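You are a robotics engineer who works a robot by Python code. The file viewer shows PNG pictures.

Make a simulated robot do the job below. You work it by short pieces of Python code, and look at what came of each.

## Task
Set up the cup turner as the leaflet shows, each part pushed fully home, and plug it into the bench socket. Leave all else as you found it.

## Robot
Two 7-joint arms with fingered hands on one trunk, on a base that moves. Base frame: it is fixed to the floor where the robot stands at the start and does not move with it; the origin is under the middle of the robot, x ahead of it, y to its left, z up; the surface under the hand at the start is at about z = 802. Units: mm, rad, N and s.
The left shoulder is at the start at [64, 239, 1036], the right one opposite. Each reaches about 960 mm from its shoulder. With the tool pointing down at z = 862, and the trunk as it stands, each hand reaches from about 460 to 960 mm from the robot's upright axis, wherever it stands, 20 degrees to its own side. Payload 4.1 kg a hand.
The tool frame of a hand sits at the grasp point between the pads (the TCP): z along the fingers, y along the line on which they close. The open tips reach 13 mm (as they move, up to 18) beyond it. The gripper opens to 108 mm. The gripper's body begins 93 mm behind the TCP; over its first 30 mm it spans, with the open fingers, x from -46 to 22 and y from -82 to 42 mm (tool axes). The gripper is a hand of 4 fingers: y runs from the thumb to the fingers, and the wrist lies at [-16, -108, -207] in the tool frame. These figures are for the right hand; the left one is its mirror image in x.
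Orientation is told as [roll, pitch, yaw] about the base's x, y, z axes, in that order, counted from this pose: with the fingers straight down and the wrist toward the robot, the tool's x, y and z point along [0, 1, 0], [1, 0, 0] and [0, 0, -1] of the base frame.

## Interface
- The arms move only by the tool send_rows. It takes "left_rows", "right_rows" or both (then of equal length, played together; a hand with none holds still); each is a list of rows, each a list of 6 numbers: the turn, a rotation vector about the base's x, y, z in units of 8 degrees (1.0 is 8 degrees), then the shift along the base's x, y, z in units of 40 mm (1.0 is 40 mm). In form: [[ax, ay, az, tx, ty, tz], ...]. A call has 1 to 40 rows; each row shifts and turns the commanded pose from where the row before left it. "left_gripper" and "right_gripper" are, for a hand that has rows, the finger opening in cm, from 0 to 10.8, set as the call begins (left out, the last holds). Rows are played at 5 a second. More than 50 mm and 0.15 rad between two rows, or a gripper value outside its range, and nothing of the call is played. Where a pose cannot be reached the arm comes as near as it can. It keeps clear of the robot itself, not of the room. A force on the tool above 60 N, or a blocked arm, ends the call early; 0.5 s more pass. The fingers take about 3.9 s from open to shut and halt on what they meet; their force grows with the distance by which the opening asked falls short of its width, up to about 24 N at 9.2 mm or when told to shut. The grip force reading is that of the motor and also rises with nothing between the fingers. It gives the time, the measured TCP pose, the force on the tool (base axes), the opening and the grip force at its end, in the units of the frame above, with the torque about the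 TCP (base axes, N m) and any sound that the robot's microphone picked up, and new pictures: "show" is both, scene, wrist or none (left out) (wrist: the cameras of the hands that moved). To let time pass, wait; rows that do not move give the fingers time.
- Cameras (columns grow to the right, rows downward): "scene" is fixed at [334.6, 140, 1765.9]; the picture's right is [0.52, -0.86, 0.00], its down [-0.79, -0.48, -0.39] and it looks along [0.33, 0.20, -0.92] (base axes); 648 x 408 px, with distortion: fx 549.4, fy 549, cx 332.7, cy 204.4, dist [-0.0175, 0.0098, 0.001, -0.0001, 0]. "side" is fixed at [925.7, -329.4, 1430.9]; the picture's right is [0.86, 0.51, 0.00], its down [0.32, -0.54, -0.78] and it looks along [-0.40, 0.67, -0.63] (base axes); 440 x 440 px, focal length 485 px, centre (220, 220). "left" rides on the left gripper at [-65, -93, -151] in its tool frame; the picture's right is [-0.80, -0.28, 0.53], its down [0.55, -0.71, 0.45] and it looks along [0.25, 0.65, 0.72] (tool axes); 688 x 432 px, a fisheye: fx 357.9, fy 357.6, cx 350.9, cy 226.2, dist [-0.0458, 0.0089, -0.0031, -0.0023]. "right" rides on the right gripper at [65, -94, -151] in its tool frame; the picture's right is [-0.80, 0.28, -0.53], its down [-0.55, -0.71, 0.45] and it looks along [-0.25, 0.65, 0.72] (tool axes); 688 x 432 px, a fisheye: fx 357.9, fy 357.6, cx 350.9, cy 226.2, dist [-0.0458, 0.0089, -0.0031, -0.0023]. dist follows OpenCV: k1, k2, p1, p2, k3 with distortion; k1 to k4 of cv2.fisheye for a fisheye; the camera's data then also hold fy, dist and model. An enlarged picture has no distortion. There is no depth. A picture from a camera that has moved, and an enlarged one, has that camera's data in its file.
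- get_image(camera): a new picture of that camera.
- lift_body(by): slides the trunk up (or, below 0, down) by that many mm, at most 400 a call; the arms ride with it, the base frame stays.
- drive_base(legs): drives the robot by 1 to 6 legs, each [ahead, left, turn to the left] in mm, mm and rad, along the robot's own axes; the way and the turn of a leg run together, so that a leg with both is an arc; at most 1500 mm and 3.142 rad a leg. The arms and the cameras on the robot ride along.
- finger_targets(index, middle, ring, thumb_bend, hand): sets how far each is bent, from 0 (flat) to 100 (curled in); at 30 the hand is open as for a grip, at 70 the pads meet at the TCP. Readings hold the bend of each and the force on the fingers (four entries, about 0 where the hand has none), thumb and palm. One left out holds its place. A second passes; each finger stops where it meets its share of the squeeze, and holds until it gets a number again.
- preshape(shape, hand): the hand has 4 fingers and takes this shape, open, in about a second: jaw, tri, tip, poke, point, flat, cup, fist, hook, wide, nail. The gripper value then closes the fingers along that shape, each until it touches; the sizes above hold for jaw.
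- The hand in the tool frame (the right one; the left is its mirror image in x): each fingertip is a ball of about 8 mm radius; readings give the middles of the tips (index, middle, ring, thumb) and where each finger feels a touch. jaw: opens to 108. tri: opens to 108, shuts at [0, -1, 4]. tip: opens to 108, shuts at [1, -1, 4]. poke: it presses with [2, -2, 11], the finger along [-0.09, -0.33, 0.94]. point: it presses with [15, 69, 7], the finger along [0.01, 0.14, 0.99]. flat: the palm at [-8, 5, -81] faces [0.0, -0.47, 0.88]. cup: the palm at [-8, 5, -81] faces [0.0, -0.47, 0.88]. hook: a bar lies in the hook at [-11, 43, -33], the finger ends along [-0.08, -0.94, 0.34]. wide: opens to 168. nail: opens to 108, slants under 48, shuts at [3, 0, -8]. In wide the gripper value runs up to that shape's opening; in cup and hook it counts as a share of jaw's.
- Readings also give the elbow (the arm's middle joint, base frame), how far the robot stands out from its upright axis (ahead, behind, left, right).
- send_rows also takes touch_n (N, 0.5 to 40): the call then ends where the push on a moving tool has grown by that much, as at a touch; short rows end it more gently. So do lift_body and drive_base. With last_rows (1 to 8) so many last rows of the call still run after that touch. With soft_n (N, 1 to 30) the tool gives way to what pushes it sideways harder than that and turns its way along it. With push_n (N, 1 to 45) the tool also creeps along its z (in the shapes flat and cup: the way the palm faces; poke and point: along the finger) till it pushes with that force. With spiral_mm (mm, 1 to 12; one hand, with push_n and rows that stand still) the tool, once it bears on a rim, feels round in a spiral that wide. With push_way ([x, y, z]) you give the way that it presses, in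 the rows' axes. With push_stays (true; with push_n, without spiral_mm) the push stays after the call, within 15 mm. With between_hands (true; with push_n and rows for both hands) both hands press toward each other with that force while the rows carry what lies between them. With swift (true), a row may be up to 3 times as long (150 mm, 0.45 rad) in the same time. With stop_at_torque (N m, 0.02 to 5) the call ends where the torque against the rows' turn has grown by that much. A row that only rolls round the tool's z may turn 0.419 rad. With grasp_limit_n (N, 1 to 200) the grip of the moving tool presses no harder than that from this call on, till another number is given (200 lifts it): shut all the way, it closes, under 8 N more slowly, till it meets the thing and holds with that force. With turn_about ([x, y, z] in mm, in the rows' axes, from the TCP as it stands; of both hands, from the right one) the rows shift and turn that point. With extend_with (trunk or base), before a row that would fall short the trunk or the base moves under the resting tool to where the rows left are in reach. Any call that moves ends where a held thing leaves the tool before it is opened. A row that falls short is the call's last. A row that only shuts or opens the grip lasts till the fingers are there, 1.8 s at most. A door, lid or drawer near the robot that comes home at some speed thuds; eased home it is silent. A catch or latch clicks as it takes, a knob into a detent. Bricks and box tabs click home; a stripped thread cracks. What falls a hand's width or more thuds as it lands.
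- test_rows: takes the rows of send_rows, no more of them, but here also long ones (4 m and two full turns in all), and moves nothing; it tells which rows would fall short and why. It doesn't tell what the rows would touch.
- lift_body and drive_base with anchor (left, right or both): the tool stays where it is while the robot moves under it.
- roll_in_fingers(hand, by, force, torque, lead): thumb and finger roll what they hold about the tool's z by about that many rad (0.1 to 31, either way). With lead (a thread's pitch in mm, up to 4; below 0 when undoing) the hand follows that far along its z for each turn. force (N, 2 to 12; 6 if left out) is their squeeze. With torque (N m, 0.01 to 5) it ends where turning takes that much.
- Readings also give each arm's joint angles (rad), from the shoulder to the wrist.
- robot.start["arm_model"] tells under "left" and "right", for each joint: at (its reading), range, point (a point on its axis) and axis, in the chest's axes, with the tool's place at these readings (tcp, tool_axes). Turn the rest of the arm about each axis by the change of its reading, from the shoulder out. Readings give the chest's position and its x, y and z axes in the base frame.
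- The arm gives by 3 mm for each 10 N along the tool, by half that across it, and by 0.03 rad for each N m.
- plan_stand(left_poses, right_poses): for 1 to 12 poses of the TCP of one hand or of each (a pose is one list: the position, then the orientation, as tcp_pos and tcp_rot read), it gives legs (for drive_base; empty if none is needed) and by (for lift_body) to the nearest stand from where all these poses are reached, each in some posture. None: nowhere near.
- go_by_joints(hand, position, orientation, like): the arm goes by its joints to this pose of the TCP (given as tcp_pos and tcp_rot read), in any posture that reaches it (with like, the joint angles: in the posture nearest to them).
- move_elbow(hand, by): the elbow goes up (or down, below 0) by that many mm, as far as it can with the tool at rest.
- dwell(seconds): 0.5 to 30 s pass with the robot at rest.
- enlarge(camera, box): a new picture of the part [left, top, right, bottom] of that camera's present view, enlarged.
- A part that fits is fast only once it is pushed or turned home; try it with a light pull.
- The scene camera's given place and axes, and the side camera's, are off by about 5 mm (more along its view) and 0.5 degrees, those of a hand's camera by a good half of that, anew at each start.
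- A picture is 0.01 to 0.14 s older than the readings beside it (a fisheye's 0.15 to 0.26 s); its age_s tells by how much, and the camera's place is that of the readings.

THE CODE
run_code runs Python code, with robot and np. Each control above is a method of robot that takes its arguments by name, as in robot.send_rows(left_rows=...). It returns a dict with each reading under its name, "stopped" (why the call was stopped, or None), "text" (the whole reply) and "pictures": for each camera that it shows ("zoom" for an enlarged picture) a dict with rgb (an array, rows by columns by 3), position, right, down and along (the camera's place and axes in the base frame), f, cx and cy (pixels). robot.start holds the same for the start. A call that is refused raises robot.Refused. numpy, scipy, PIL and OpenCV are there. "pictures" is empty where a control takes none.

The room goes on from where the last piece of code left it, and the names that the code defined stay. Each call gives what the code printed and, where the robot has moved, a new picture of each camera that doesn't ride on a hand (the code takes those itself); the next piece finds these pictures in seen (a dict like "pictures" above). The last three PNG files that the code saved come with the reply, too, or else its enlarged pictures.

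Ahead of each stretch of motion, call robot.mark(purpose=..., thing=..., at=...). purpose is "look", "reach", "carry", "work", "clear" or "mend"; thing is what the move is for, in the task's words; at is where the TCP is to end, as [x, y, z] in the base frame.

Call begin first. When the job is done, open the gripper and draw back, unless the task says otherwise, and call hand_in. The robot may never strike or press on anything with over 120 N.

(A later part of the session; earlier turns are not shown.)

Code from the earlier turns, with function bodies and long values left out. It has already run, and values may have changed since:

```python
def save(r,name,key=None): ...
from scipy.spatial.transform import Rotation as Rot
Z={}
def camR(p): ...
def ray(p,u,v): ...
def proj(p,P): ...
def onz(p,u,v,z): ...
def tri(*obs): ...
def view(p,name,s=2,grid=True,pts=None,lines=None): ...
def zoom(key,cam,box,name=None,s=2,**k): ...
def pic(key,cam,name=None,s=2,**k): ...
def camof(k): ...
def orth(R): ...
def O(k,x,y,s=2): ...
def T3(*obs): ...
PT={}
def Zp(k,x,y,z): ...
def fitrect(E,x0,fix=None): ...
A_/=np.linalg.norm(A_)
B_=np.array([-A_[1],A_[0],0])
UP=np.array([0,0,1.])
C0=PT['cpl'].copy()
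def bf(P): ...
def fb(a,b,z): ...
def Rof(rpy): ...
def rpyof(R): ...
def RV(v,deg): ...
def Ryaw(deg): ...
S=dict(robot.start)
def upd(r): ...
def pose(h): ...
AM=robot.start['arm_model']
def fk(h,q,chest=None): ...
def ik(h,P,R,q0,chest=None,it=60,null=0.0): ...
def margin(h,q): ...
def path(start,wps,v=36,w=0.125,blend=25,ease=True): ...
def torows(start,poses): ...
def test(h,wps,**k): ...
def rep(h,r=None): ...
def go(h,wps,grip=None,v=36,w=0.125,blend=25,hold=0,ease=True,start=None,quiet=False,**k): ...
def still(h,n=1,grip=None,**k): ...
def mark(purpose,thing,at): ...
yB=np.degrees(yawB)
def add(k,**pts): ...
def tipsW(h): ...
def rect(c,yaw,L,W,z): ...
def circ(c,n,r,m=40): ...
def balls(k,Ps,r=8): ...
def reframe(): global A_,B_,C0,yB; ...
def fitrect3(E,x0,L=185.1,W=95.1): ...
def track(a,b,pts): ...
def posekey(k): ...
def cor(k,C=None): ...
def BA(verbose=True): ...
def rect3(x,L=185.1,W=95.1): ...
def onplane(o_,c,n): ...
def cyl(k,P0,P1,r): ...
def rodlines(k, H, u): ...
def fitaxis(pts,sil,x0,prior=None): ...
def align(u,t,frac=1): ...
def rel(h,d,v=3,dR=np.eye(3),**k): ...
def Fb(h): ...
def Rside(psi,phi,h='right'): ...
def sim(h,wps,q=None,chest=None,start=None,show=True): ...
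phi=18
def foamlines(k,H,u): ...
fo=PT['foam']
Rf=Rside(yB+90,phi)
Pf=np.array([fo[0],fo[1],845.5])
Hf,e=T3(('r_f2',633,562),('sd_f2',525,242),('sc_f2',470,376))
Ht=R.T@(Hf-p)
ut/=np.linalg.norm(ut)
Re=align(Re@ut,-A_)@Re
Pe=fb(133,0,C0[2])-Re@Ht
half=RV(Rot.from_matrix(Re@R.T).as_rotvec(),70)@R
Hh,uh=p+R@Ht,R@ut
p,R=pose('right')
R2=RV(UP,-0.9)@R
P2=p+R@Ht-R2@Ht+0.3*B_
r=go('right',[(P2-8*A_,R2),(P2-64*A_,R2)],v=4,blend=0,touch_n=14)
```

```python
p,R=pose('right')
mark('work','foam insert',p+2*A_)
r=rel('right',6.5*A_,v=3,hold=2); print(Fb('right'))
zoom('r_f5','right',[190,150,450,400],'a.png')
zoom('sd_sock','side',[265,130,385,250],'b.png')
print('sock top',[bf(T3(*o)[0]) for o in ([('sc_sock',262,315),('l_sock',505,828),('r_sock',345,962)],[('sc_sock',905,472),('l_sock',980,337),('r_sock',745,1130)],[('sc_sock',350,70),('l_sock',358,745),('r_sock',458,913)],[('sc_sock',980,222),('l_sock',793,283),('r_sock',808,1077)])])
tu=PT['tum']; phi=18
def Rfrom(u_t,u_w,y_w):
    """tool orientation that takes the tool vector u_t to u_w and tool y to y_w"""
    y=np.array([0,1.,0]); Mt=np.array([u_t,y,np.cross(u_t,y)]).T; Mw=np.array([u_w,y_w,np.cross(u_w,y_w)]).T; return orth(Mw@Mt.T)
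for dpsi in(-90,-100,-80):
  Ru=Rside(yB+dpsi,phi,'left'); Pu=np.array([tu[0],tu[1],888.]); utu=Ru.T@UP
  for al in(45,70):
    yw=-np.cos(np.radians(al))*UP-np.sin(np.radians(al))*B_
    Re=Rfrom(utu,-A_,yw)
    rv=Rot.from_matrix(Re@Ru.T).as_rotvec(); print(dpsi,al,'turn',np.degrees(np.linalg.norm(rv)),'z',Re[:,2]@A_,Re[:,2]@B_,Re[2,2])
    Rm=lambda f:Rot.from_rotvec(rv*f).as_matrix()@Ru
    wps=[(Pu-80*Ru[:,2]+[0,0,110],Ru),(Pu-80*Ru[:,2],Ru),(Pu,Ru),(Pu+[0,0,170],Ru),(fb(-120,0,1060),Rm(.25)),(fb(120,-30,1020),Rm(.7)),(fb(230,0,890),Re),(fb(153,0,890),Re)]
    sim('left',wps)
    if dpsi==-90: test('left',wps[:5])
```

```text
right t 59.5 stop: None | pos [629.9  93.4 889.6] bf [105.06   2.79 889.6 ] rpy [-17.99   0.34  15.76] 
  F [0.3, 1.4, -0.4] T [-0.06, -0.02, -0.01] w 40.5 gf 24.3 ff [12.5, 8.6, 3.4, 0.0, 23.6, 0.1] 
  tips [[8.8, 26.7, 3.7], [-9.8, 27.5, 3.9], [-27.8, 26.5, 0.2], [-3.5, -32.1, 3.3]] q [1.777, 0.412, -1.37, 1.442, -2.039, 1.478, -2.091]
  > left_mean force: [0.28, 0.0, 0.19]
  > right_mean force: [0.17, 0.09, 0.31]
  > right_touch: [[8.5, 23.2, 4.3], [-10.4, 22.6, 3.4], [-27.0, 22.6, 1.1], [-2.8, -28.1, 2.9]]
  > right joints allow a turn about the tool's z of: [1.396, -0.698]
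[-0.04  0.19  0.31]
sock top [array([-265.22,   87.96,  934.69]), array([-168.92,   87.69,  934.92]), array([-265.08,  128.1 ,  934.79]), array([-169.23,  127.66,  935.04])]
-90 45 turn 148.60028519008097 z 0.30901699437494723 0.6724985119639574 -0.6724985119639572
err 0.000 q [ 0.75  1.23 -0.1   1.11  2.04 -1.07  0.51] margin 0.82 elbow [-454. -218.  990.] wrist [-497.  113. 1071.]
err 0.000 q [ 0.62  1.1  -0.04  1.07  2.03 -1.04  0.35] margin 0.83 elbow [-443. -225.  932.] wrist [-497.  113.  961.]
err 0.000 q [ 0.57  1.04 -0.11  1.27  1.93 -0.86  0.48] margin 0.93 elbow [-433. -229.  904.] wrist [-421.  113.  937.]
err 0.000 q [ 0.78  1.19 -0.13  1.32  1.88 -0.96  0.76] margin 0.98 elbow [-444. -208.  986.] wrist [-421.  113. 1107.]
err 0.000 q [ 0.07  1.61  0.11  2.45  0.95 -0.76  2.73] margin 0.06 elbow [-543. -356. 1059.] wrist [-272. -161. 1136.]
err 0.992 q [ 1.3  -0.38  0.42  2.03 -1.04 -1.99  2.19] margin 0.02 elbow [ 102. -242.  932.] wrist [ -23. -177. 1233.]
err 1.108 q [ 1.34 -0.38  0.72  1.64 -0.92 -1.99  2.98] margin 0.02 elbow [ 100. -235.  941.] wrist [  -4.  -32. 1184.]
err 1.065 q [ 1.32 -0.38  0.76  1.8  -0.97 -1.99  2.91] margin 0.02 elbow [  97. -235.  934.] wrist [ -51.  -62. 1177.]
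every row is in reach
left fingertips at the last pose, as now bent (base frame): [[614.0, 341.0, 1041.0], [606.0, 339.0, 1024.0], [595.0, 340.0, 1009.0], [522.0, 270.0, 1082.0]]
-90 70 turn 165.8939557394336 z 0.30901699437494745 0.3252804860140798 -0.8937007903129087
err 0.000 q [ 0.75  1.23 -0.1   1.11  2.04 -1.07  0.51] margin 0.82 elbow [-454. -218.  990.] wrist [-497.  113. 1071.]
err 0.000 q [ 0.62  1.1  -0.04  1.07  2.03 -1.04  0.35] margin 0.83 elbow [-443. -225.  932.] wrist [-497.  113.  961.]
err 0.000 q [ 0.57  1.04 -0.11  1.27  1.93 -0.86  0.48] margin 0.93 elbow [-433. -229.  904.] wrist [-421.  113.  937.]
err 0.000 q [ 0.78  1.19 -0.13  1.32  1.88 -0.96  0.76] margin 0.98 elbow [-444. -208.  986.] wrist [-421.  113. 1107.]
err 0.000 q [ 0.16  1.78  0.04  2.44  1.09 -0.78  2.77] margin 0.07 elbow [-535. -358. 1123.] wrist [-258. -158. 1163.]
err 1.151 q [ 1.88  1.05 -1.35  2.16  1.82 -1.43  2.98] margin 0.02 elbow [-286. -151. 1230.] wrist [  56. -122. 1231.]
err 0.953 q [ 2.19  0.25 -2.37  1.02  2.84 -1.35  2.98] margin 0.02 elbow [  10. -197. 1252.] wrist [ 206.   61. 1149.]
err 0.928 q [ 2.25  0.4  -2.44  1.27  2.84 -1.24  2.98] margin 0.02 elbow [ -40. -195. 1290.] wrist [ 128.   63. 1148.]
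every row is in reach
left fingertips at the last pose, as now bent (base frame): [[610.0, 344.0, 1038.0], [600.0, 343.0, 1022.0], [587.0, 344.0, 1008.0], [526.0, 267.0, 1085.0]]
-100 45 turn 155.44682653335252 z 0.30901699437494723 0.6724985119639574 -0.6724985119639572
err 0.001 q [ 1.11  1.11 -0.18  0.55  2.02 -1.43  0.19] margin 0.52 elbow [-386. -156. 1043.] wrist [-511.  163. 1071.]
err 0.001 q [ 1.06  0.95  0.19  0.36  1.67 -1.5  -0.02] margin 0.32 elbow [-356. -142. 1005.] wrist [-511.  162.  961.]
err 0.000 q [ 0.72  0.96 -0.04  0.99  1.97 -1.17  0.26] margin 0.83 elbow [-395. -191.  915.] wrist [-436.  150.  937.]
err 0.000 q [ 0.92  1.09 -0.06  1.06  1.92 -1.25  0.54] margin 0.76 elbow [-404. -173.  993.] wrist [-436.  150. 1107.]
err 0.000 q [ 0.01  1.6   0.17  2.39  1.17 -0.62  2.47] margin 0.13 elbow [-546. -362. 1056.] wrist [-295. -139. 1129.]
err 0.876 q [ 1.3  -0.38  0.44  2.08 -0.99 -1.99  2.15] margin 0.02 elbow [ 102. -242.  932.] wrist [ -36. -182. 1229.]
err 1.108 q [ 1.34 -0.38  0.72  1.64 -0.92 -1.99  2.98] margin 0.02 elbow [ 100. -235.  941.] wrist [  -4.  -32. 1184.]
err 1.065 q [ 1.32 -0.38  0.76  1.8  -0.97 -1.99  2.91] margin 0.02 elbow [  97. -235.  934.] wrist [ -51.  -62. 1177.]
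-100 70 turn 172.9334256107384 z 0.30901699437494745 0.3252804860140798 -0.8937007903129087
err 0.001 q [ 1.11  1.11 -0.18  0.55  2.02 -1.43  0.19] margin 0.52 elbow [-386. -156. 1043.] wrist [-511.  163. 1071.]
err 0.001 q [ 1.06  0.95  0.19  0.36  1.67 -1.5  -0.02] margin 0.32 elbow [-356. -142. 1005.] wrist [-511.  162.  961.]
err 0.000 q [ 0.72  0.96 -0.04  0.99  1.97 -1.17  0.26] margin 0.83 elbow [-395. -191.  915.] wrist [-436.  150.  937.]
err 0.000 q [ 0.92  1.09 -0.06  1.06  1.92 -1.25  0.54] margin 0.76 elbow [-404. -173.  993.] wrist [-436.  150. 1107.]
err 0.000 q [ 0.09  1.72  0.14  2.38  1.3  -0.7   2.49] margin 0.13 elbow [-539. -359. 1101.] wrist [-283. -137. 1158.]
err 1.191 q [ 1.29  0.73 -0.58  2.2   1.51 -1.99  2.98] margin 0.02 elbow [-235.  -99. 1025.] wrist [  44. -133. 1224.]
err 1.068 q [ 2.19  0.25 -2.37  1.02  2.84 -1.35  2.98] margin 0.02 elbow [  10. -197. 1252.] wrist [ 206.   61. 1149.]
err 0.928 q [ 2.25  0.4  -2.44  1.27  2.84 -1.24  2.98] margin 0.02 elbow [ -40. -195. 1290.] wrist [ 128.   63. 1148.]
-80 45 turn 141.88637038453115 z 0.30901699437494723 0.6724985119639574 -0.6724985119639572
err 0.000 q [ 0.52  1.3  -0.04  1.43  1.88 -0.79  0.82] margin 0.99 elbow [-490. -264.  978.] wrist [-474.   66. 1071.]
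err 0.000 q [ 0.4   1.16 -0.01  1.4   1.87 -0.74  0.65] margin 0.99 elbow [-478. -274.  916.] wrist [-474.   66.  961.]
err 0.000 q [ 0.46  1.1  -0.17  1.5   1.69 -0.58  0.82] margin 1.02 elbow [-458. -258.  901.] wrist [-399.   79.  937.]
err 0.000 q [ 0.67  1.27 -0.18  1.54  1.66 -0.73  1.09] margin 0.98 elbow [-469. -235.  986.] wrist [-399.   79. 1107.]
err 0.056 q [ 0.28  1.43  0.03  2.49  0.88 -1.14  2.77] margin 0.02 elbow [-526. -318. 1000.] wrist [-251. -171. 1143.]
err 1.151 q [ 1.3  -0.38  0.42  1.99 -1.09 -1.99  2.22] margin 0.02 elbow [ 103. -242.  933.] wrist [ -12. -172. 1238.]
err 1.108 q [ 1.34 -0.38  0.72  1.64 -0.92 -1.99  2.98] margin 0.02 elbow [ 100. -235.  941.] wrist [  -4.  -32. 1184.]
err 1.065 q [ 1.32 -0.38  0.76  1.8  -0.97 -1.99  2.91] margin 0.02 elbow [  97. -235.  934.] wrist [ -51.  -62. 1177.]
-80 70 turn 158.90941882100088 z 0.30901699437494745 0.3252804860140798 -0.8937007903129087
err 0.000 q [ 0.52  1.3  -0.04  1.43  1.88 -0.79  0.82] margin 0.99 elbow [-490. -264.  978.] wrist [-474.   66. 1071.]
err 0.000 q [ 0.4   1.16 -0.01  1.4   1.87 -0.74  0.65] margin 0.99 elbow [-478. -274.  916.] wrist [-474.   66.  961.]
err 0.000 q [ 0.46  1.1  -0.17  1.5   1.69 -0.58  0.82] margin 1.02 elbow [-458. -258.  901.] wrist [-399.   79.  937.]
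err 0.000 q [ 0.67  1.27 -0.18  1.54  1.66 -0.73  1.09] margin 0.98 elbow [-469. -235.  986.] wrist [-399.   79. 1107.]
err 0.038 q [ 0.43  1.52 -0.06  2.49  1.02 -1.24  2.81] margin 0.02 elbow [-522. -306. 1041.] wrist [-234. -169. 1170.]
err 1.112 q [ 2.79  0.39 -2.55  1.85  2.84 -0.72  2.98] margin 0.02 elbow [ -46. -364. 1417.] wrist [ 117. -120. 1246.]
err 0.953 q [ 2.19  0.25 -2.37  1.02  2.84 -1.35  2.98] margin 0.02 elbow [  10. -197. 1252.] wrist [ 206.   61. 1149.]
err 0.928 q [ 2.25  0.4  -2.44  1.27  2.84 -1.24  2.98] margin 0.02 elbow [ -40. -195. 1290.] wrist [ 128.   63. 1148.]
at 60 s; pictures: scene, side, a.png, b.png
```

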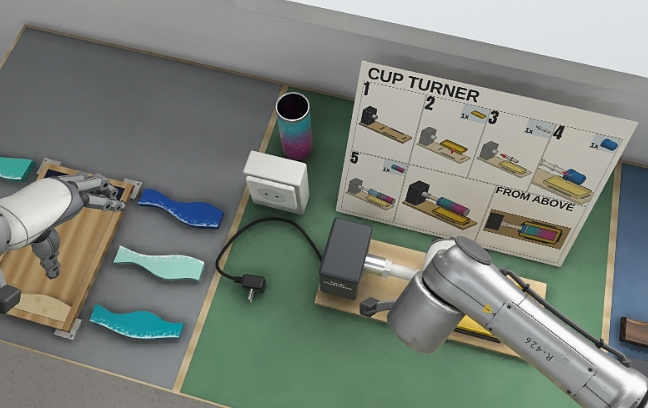

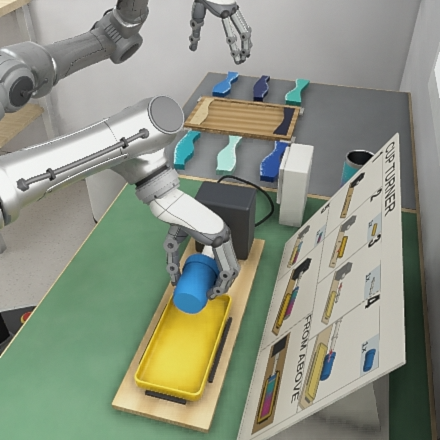

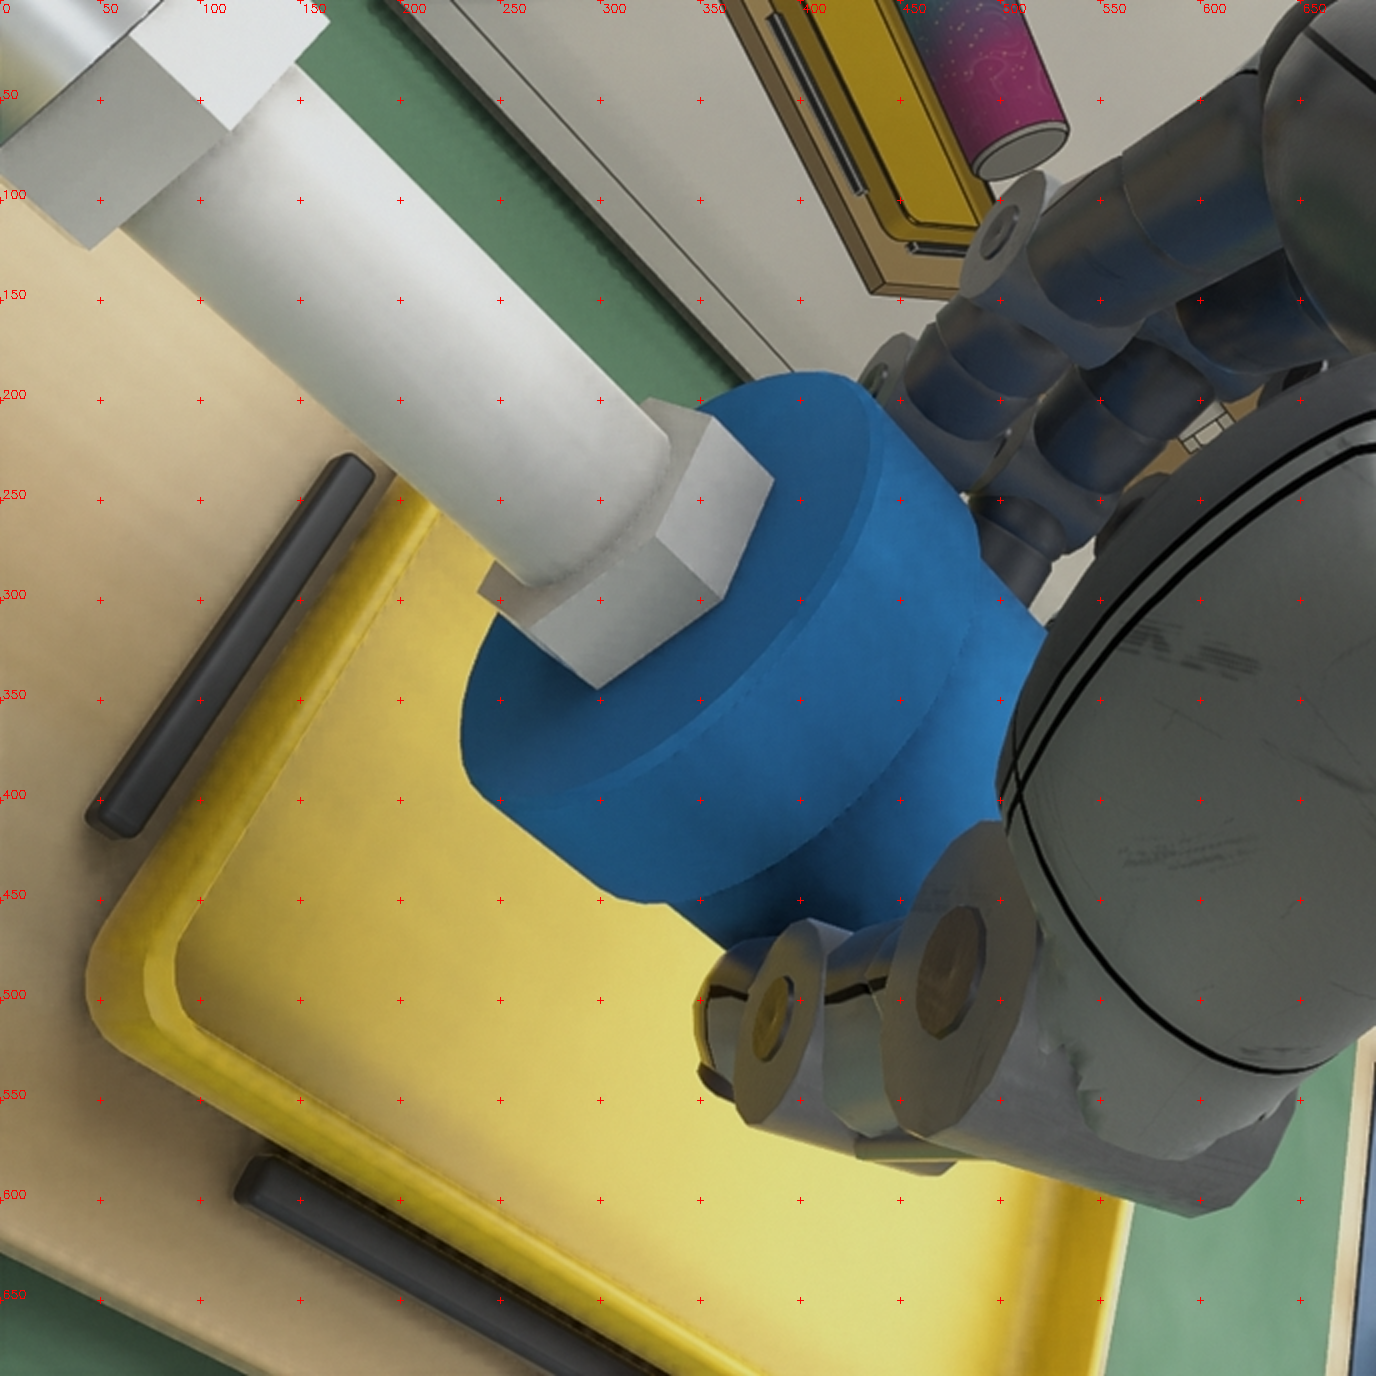

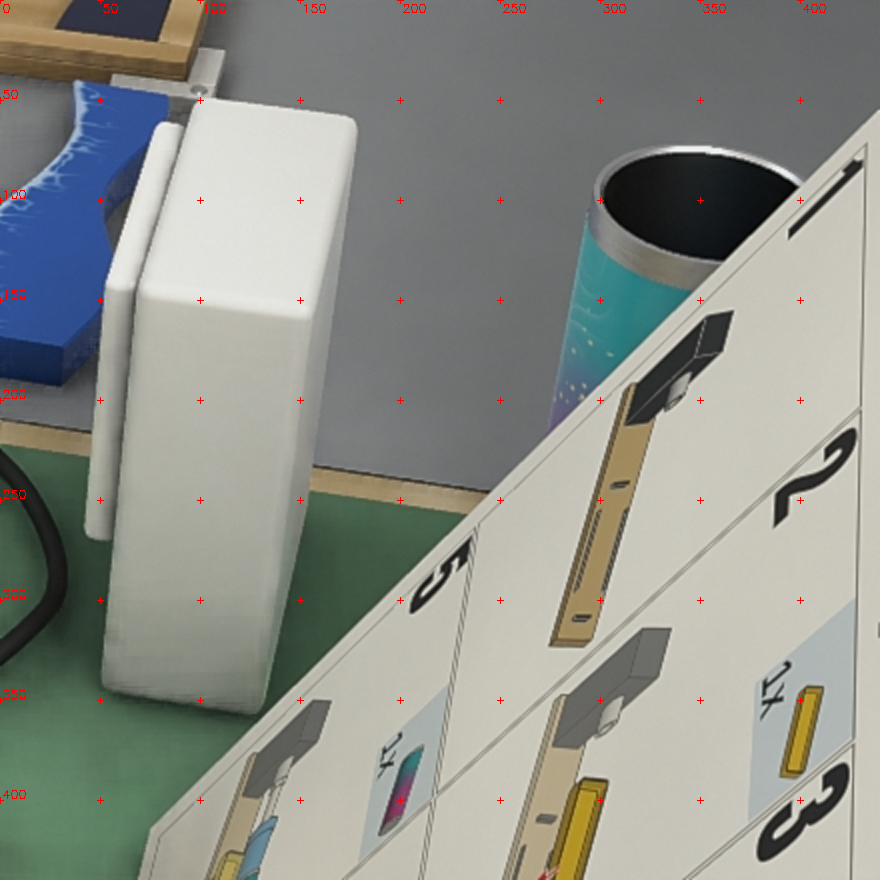

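```python
r=rel('right',2.5*A_,v=3,hold=2); print(Fb('right'))
rng=np.random.default_rng(0)
def postures(h,P,R,chest=None,n=40):
    lo,hi=np.array(AM[h]['range']).T; out=[]
    for _ in range(n):
        q0=rng.uniform(lo,hi); q0[:4]=[1.2,.7,-.7,1.5]+rng.normal(0,.4,4)
        q,e=ik(h,P,R,q0,chest)
        if e<2e-3:
            for _ in range(4): q,e=ik(h,P,R,q,chest,null=.2)
            out.append((margin(h,q).min(),q))
    out.sort(key=lambda x:-x[0]); res={}
    for m,q in out: res.setdefault((q[5]>0,q[4]>0),(m,q))
    return list(res.values())
Ru=Rside(yB-90,18,'left'); utu=Ru.T@UP
for al in(25,45,65,90):
    yw=-np.cos(np.radians(al))*UP-np.sin(np.radians(al))*B_; Re=Rfrom(utu,-A_,yw)
    for a in(230,153):
        for m,q in postures('left',fb(a,0,890),Re,n=25):
            pts=fk('left',q)[2]; print('idx-up',al,a,round(m,2),q,bf(pts[3]).round(),bf(pts[5]).round())
for dpsi,ph in((-60,35),(-45,40),(-30,45),(-65,20)):
    Rd=Rside(yB+dpsi,ph,'right'); Pu=np.array([tu[0],tu[1],900.])
    for m,q in postures('left',Pu,Rd,n=25):
        pts=fk('left',q)[2]; print('idx-down pick',dpsi,ph,round(m,2),q,bf(pts[3]).round(),bf(pts[5]).round())
    Re=Rfrom(Rd.T@UP,-A_,B_)
    for m,q in postures('left',fb(220,0,890),Re,n=25):
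        pts=fk('left',q)[2]; print('idx-down end',dpsi,ph,round(m,2),q,bf(pts[3]).round(),bf(pts[5]).round())
```

```text
right t 60.6 stop: None | pos [629.9  93.  889.8] bf [105.44   2.69 889.8 ] rpy [-17.88   0.34  15.76] 
  F [-1.1, 5.5, -0.2] T [-0.03, 0.03, -0.06] w 40.5 gf 23.7 ff [12.7, 8.8, 3.4, 0.0, 23.9, 0.1] 
  tips [[8.8, 26.7, 3.7], [-9.8, 27.5, 3.9], [-27.8, 26.5, 0.2], [-3.5, -32.1, 3.3]] q [1.777, 0.417, -1.37, 1.445, -2.037, 1.477, -2.093]
  > left_mean force: [0.15, -0.02, -0.27]
  > right_mean force: [-0.71, 5.68, -0.28]
  > right_touch: [[9.1, 23.3, 3.4], [-10.0, 23.1, 3.2], [-27.3, 22.1, 1.6], [-2.4, -28.1, 2.6]]
  > right joints allow a turn about the tool's z of: [1.396, -0.698]
[-5.66  0.84 -0.28]
idx-up 25 230 0.86 [ 1.77  0.62 -1.53  1.62 -1.8   1.15  1.48] [-138. -108. 1160.] [ 182. -137. 1073.]
idx-up 25 230 0.5 [ 1.78  0.65 -1.66  2.01  1.15 -1.14 -1.24] [-148. -108. 1165.] [ 181. -137. 1073.]
idx-up 25 153 0.7 [ 1.71  0.81 -1.5   1.81 -1.84  1.16  1.48] [-215. -108. 1157.] [ 105. -137. 1073.]
idx-up 25 153 0.34 [ 1.25  0.7  -1.08  2.17  0.96 -1.64 -1.51] [-227. -101.  992.] [ 104. -137. 1073.]
idx-up 45 230 0.88 [ 1.84  0.64 -1.69  1.41 -1.22  1.05  1.12] [-139. -114. 1182.] [ 181.  -66. 1109.]
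idx-up 45 230 0.71 [ 2.01  0.63 -1.82  1.81  1.85 -0.86 -1.62] [-128. -139. 1239.] [ 182.  -66. 1109.]
idx-up 45 153 0.83 [ 1.84  0.83 -1.74  1.6  -1.23  1.01  1.1 ] [-212. -119. 1196.] [ 104.  -66. 1109.]
idx-up 45 153 0.52 [ 2.09  0.79 -1.97  1.99  1.85 -0.74 -1.65] [-186. -154. 1271.] [ 104.  -66. 1109.]
idx-up 65 230 0.75 [ 1.77  0.59 -1.7   1.15 -0.83  1.25  0.85] [-127. -108. 1155.] [ 181.   13. 1119.]
idx-up 65 230 0.75 [ 1.75  0.62 -1.44  1.5   2.09 -1.26 -1.87] [-138. -107. 1155.] [ 182.   13. 1119.]
idx-up 65 153 0.76 [ 1.73  0.79 -1.67  1.34 -0.89  1.25  0.85] [-204. -107. 1157.] [ 104.   13. 1119.]
idx-up 65 153 0.66 [ 1.6   0.8  -1.28  1.71  1.99 -1.35 -1.82] [-219. -101. 1124.] [ 105.   13. 1119.]
idx-up 65 153 0.02 [ 2.26 -0.38  2.52  1.29 -1.69 -1.66  2.92] [ 155. -310. 1174.] [ 104.   13. 1119.]
idx-up 90 230 0.39 [ 1.77  0.42 -2.03  0.74 -0.21  1.61  0.57] [ -69. -114. 1127.] [ 181.  108. 1092.]
idx-up 90 230 0.33 [ 1.64  0.44 -1.24  0.98  2.35 -1.67 -2.04] [ -86. -106. 1101.] [ 182.  108. 1092.]
idx-up 90 230 0.03 [ 2.02  0.2  -2.44  0.7  -2.83 -1.64 -2.58] [  16. -168. 1188.] [ 182.  108. 1092.]
idx-up 90 153 0.47 [ 1.78  0.63 -2.01  1.   -0.3   1.54  0.56] [-149. -105. 1152.] [ 104.  108. 1092.]
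idx-up 90 153 0.38 [ 1.6   0.66 -1.28  1.23  2.4  -1.63 -2.04] [-169.  -96. 1110.] [ 105.  108. 1092.]
idx-down end -60 35 0.72 [ 1.84  0.83 -1.7   1.79 -2.14  0.82 -0.94] [-211. -119. 1195.] [  88. -108. 1050.]
idx-down end -60 35 0.46 [ 0.97  0.52 -0.81  2.05  0.5  -1.55  1.79] [-203. -137.  875.] [  88. -108. 1050.]
idx-down pick -45 40 0.49 [ 1.37  1.14 -1.94  0.59  0.12  1.52  0.16] [-366. -143. 1069.] [-400.  193. 1045.]
idx-down pick -45 40 0.41 [ 1.12  1.09 -0.6   0.79  2.21 -1.6  -2.4 ] [-375. -149. 1030.] [-400.  193. 1046.]
idx-down pick -45 40 0.41 [ 1.21  1.09 -1.38  0.46 -0.32  1.6   0.28] [-361. -141. 1032.] [-400.  193. 1045.]
idx-down pick -45 40 0.13 [ 1.62  0.99 -2.32  0.43 -2.73 -1.62 -2.86] [-302. -119. 1119.] [-400.  193. 1046.]
idx-down end -45 40 0.62 [ 1.74  0.86 -1.61  1.83 -2.24  0.82 -0.89] [-232. -113. 1169.] [  75. -108. 1038.]
idx-down end -45 40 0.44 [ 0.83  0.37 -0.64  2.05  0.38 -1.57  1.63] [-175. -173.  816.] [  75. -108. 1038.]
idx-down pick -30 45 0.72 [ 1.06  1.21 -1.03  0.8  -0.62  1.28  0.66] [-411. -173. 1027.] [-380.  158. 1058.]
idx-down pick -30 45 0.71 [ 0.99  1.2  -0.58  1.14  2.14 -1.29 -2.03] [-419. -180. 1021.] [-380.  158. 1058.]
idx-down pick -30 45 0.06 [ 1.81  1.13 -2.39  0.85 -2.8  -1.2  -2.71] [-335. -150. 1183.] [-380.  159. 1058.]
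idx-down end -30 45 0.53 [ 1.49  0.89 -1.31  1.87 -2.33  0.91 -0.99] [-264. -105. 1092.] [  62. -108. 1025.]
idx-down end -30 45 0.44 [ 0.8   0.42 -0.67  2.07  0.38 -1.45  1.71] [-198. -173.  815.] [  62. -108. 1025.]
idx-down end -30 45 0.11 [ 2.12  0.72 -2.46  2.   -0.06 -0.58 -2.68] [-167. -153. 1269.] [  62. -108. 1025.]
idx-down end -65 20 0.84 [ 1.77  0.75 -1.53  1.67 -1.99  1.12 -1.29] [-186. -109. 1171.] [ 134. -108. 1079.]
idx-down end -65 20 0.5 [ 1.47  0.73 -1.34  2.02  0.84 -1.41  2.06] [-208.  -94. 1065.] [ 134. -108. 1079.]
idx-down end -65 20 0.08 [ 0.85 -0.2  -0.26  1.8  -0.16 -1.93  0.88] [  13. -256.  801.] [ 134. -108. 1079.]
idx-down end -65 20 0.02 [ 0.84 -0.3   0.17  1.9   2.84  1.91 -2.74] [  29. -272.  800.] [ 134. -108. 1079.]
at 61 s; pictures: scene, side
```

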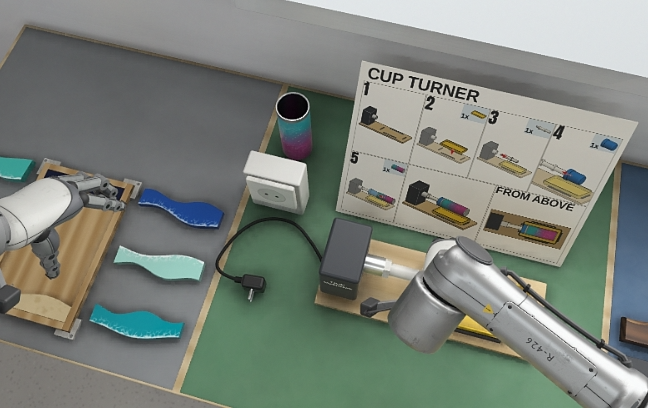

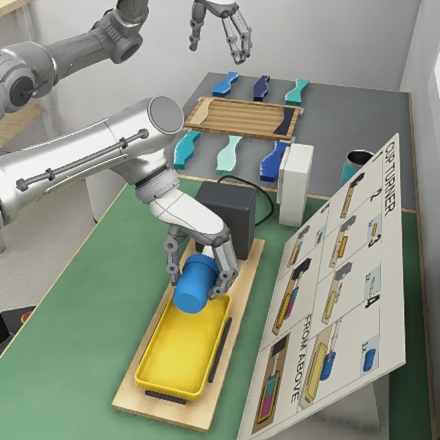

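```python
Ppark=fb(360,-210,965); Rpark=Ryaw(yB+35)
mark('clear','foam insert',Ppark)
still('right',1,grip=7.2)
p,R=pose('right')
go('right',[(p+[0,0,60],R),(Ppark,Rpark)],blend=25)
tu=PT['tum']; Ru=Rside(yB-90,18,'left'); Pu=np.array([tu[0],tu[1],885.]); utu=Ru.T@UP
mark('reach','tumbler',Pu)
go('left',[(fb(-335,205,985),Ru),(Pu-70*Ru[:,2],Ru)],blend=30)
print(bf(S['left_elbow']),[bf(x).round() for x in fk('left',S['left_joint angles'])[2]])
def tumlines(k,H,u): return cyl(k,H,H-149*u,29.2)+[circ(H,u,26.4)]
pic('l_u1','left'); zoom('sc_u1','scene',[190,55,380,175]); zoom('sc_u1b','scene',[355,235,515,335])
for k,n in(('l_u1','a.png'),('sc_u1','b.png')): view(cor(k),n,lines=tumlines(k,tu,UP)+balls(k,tipsW('left'),7))
view(Z['sc_u1b'],'c.png')
```

```text
right t 62.6 stop: None | pos [630.   92.6 890. ] bf [105.85   2.68 890.  ] rpy [-17.82   0.46  15.7 ] 
  F [0.4, 0.7, -0.2] T [0.01, -0.01, 0.03] w 71.8 gf 0.1 ff [0.1, 0.0, 0.0, 0.0, 0.1, 0.0] 
  tips [[8.2, 43.0, 4.6], [-9.2, 44.1, 4.1], [-27.9, 44.1, 0.0], [-4.9, -43.9, 2.8]] q [1.777, 0.414, -1.37, 1.443, -2.039, 1.478, -2.091]
  > left_mean force: [0.07, 0.02, 0.14]
  > right_mean force: [0.37, 1.61, 0.09]
  > right joints allow a turn about the tool's z of: [1.396, -0.698]
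right t 66.6 stop: None | pos [ 502.4 -194.2  964.2] bf [ 347.74 -197.39  964.2 ] rpy [-1.15 -0.11 48.64] 
  F [-1.2, -0.2, 0.5] T [-0.01, 0.01, 0.0] w 72.0 gf 0.0 ff [0.0, 0.0, 0.0, 0.1, 0.1, 0.1] 
  tips [[9.6, 44.0, 5.0], [-10.0, 43.2, 3.6], [-27.9, 44.1, 0.0], [-4.9, -43.9, 2.8]] q [0.949, 1.166, -0.374, 2.03, -1.573, 1.461, -3.009]
  > right hand out of reach, approached as far as the arm can: row 12 (row 12: joint 7 at its end (1 is at the shoulder); short by 8.0 mm and 0.017 rad)
  > right joints allow a turn about the tool's z of: [6.283, 0.0]
left t 70.7 stop: None | pos [734.5 526.5 905.9] bf [-283.92  220.08  905.9 ] rpy [-72.08   0.23  15.64] 
  F [-0.5, -0.1, 0.2] T [0.0, -0.02, 0.0] w 107.6 gf 0.0 ff [0.0, 0.0, 0.0, 0.1, 0.0, 0.0] 
  tips [[-9.6, 60.7, 4.1], [10.1, 61.7, 4.3], [27.8, 61.5, -0.4], [7.2, -61.0, 1.8]] q [0.581, 1.044, 0.07, 1.143, 1.908, -1.061, 0.414]
  > left joints allow a turn about the tool's z of: [0.698, -1.396]
[-435.65 -228.23  909.6 ] [array([-113., -518., 1037.]), array([-180., -486., 1041.]), array([-259., -416.,  996.]), array([-433., -229.,  911.]), array([-455., -123.,  931.]), array([-484.,  108.,  960.]), array([-442.,  141.,  947.])]
at 71 s; pictures: scene, side, a.png, b.png, c.png
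```

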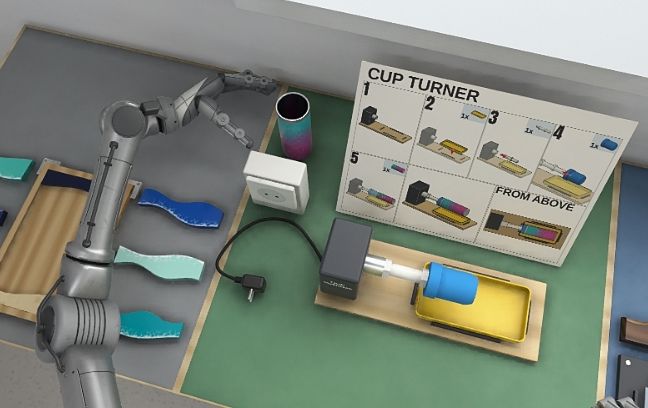

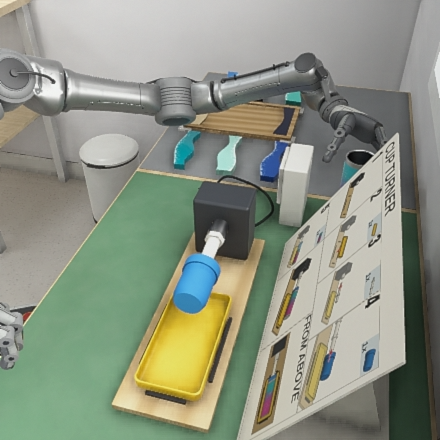

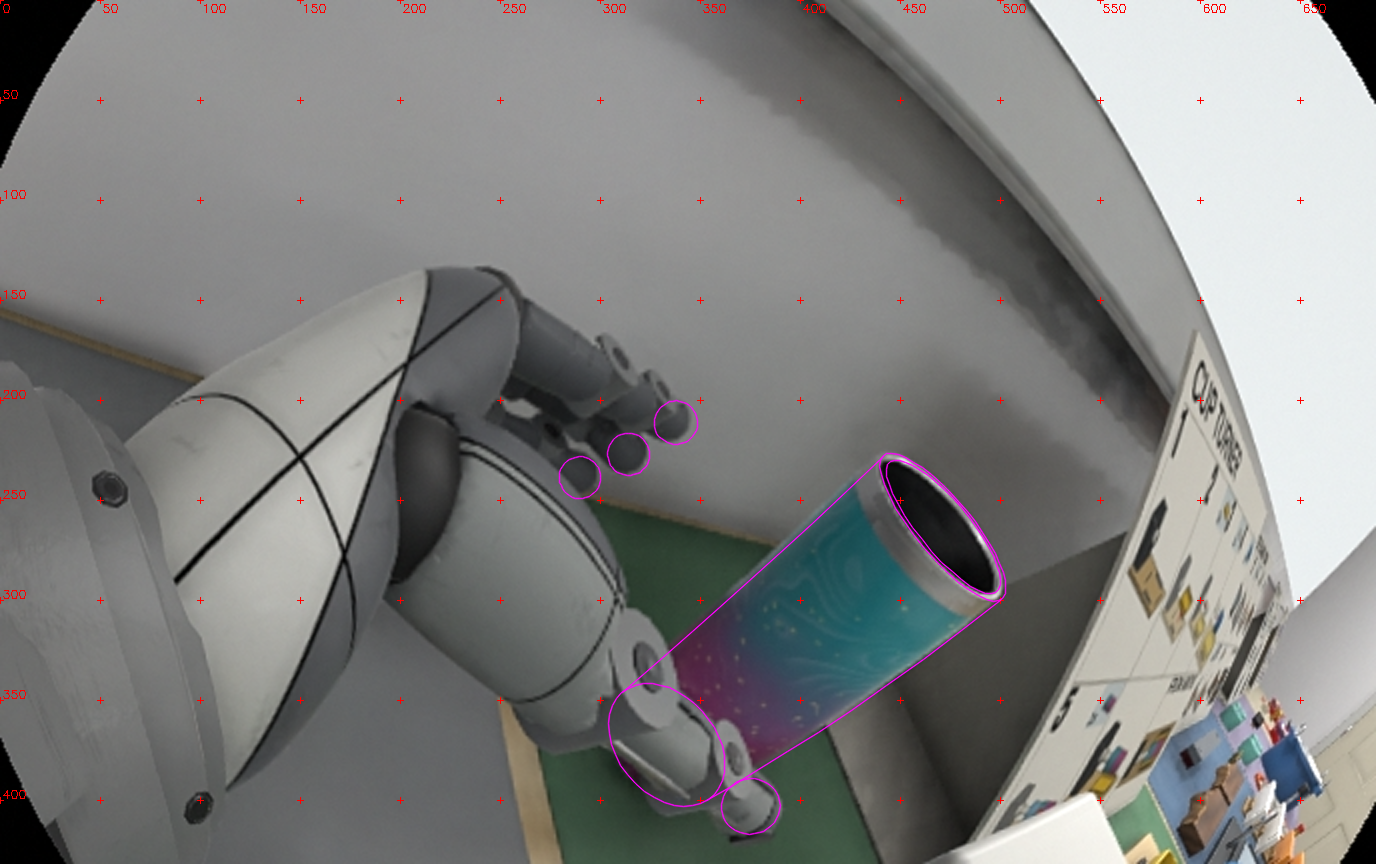

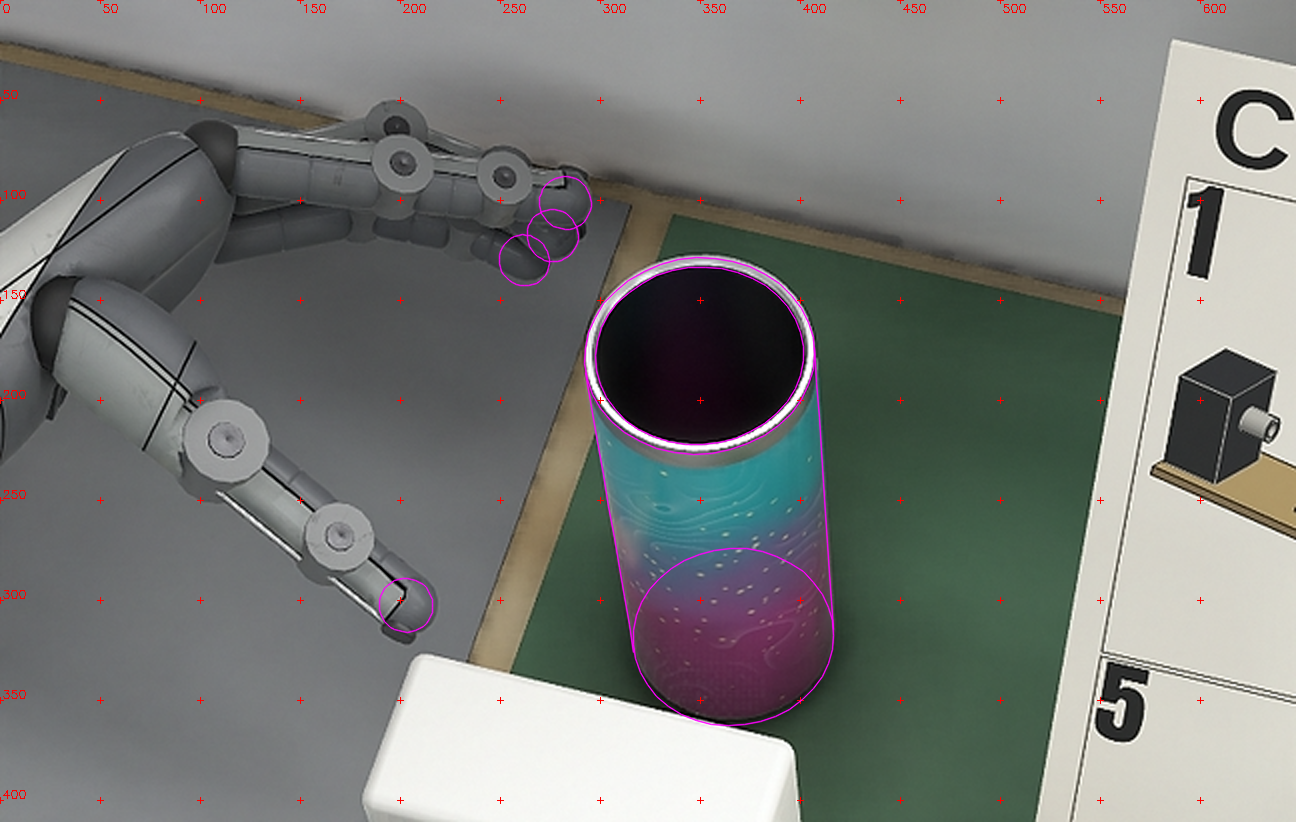

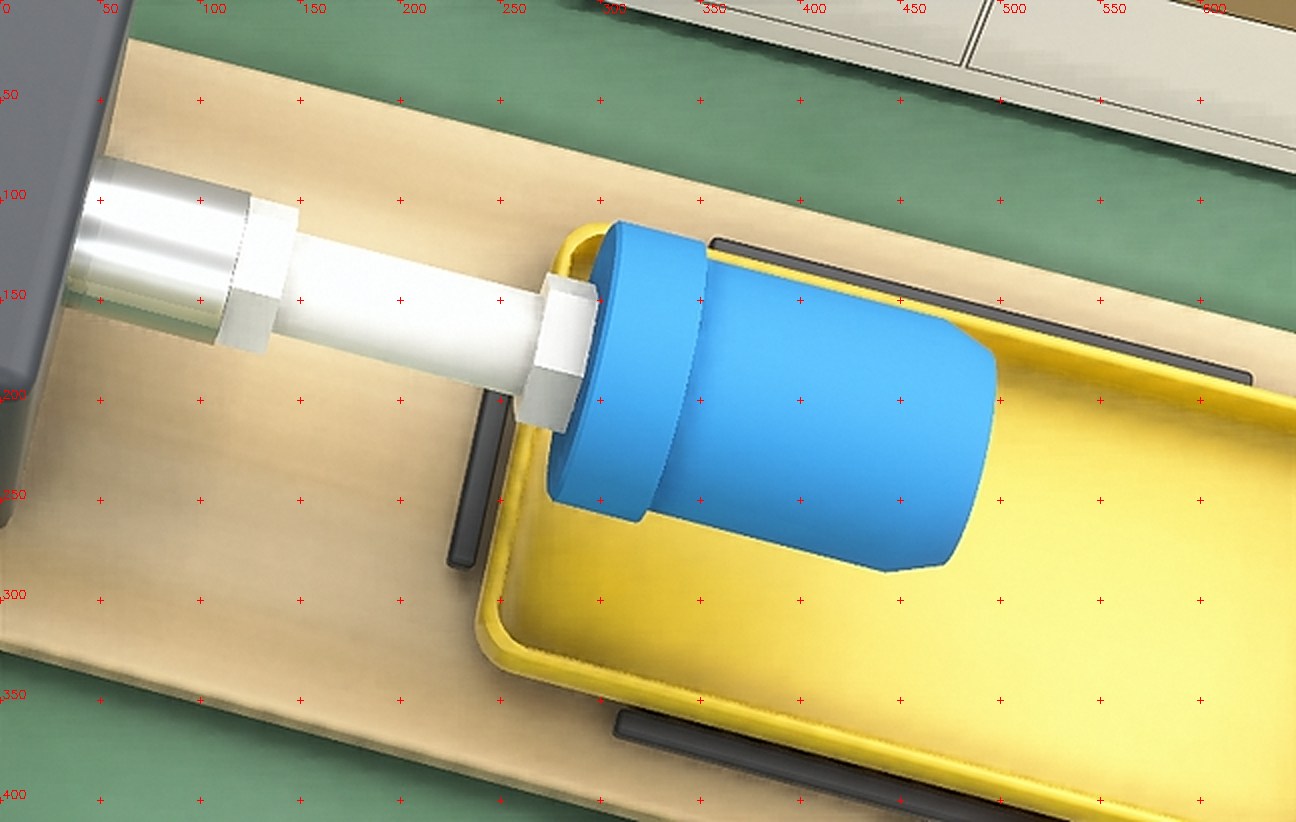

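```python
add('l_u1',tum=(943,527))
Pu=np.array([tu[0],tu[1],882.])+1.5*Ru[:,1]+0.5*A_
mark('reach','tumbler',Pu)
r=go('left',[(Pu,Ru)],grip=8.0,v=14)
print(bf(S['left_elbow']))
if not r['stopped'] and max(S['left_finger forces'])<1: still('left',2,grip=0)
pic('l_u2','left'); zoom('sc_u2','scene',[190,55,380,175])
for k,n in(('l_u2','a.png'),('sc_u2','b.png')): view(cor(k),n,lines=tumlines(k,tu,UP))
# plan the carry in joint space
p,R=pose('left')
al=58; yw=-np.cos(np.radians(al))*UP-np.sin(np.radians(al))*B_; Re=Rfrom(utu,-A_,yw)
q1=sim('left',[(p+[0,0,165]-20*B_,R),(fb(-225,90,1065),R)])
q2,e=ik('left',fb(235,-15,960),Re,[1.75,0.62,-1.44,1.5,2.09,-1.26,-1.87],null=.1); print(q2,e)
for t in np.linspace(0,1,11):
    P,Rr,pts,_=fk('left',q1+(q2-q1)*t); uw=Rr@utu
    print(round(t,1),bf(P).round(),'rim',bf(P+70*uw).round(),'bot',bf(P-80*uw).round(),'wrist',bf(pts[5]).round(),'elbow',bf(pts[3]).round(),'cam',bf(P+Rr@[-65,-94,-151]).round())
```

```text
left t 72.4 stop: None | pos [752.7 464.4 885.3] bf [-219.22  220.9   885.3 ] rpy [-71.91  -0.17  15.7 ] 
  F [-1.1, 1.4, 0.4] T [0.02, -0.04, 0.01] w 80.0 gf 0.2 ff [0.0, 0.0, 0.0, 0.1, 0.1, 0.1] 
  tips [[-8.6, 48.6, 3.6], [9.9, 48.1, 3.2], [27.3, 48.5, 0.4], [5.2, -48.4, 2.6]] q [0.55, 0.977, 0.005, 1.292, 1.817, -0.925, 0.513]
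  > left joints allow a turn about the tool's z of: [0.873, -1.571]
  > the left forearm leant on something, up to 10 N
[-423.72 -229.38  881.5 ]
left t 74.5 stop: None | pos [752.9 464.8 884.9] bf [-219.55  221.2   884.9 ] rpy [-71.91  -0.17  15.7 ] 
  F [-0.1, -0.2, -0.8] T [-0.05, 0.06, -0.02] w 48.5 gf 23.6 ff [12.9, 7.3, 2.5, 0.0, 23.1, 0.1] 
  tips [[-9.8, 31.8, 3.9], [9.7, 33.5, 3.8], [27.1, 34.0, -0.1], [3.4, -36.0, 3.5]] q [0.552, 0.976, 0.003, 1.29, 1.817, -0.925, 0.511]
  > left_mean force: [0.34, 0.12, 0.19]
  > left_touch: [[-9.0, 28.3, 5.0], [9.8, 28.1, 4.7], [26.4, 27.3, 1.8], [3.7, -29.6, 2.5]]
  > right_mean force: [0.02, -0.1, -0.04]
  > left joints allow a turn about the tool's z of: [0.873, -1.571]
  > the left forearm leant on something, up to 15 N
err 0.000 q [ 0.68  1.15  0.01  1.42  1.79 -1.    0.82] margin 1.01 elbow [-445. -221.  959.] wrist [-421.   92. 1098.]
err 0.000 q [ 0.28  1.29  0.27  1.84  1.83 -0.89  1.04] margin 0.67 elbow [-511. -312.  956.] wrist [-427.  -19. 1114.]
[ 1.86  0.67 -1.42  1.61  2.05 -1.26 -1.76] 2.044103218937464e-05
0.0 [-225.   90. 1065.] rim [-225.   90. 1135.] bot [-225.   90.  985.] wrist [-427.  -19. 1114.] elbow [-511. -312.  956.] cam [-348.   -5. 1173.]
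0.1 [-165.   92. 1035.] rim [-156.   80. 1103.] bot [-175.  106.  956.] wrist [-377.   14. 1097.] elbow [-486. -275.  947.] cam [-291.    4. 1146.]
0.2 [-100.   88. 1011.] rim [ -87.   61. 1074.] bot [-115.  118.  938.] wrist [-316.   43. 1090.] elbow [-456. -237.  946.] cam [-230.    6. 1123.]
0.3 [-36.  78. 992.] rim [ -24.   36. 1047.] bot [-49. 126. 930.] wrist [-248.   63. 1090.] elbow [-421. -200.  955.] cam [-170.    3. 1103.]
0.4 [ 26.  63. 979.] rim [  31.    7. 1021.] bot [ 21. 126. 931.] wrist [-175.   74. 1099.] elbow [-384. -167.  972.] cam [-114.   -4. 1088.]
0.5 [ 82.  45. 968.] rim [ 75. -19. 996.] bot [ 91. 118. 937.] wrist [-100.   75. 1112.] elbow [-344. -139.  997.] cam [ -63.  -11. 1076.]
0.6 [131.  26. 961.] rim [107. -39. 974.] bot [158. 100. 946.] wrist [ -28.   65. 1128.] elbow [-302. -118. 1029.] cam [ -19.  -15. 1069.]
0.7 [171.   9. 955.] rim [130. -48. 956.] bot [217.  74. 954.] wrist [  38.   47. 1144.] elbow [-260. -105. 1068.] cam [  21.  -16. 1069.]
0.8 [201.  -5. 952.] rim [145. -46. 946.] bot [265.  43. 960.] wrist [  97.   23. 1160.] elbow [-219. -101. 1111.] cam [  58.  -12. 1076.]
0.9 [223. -13. 953.] rim [156. -34. 947.] bot [299.  11. 961.] wrist [ 147.   -4. 1175.] elbow [-180. -107. 1156.] cam [  93.   -7. 1091.]
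1.0 [235. -15. 960.] rim [165. -15. 960.] bot [315. -15. 960.] wrist [ 187.  -30. 1189.] elbow [-144. -123. 1203.] cam [ 127.   -1. 1115.]
at 75 s; pictures: scene, side, a.png, b.png
```

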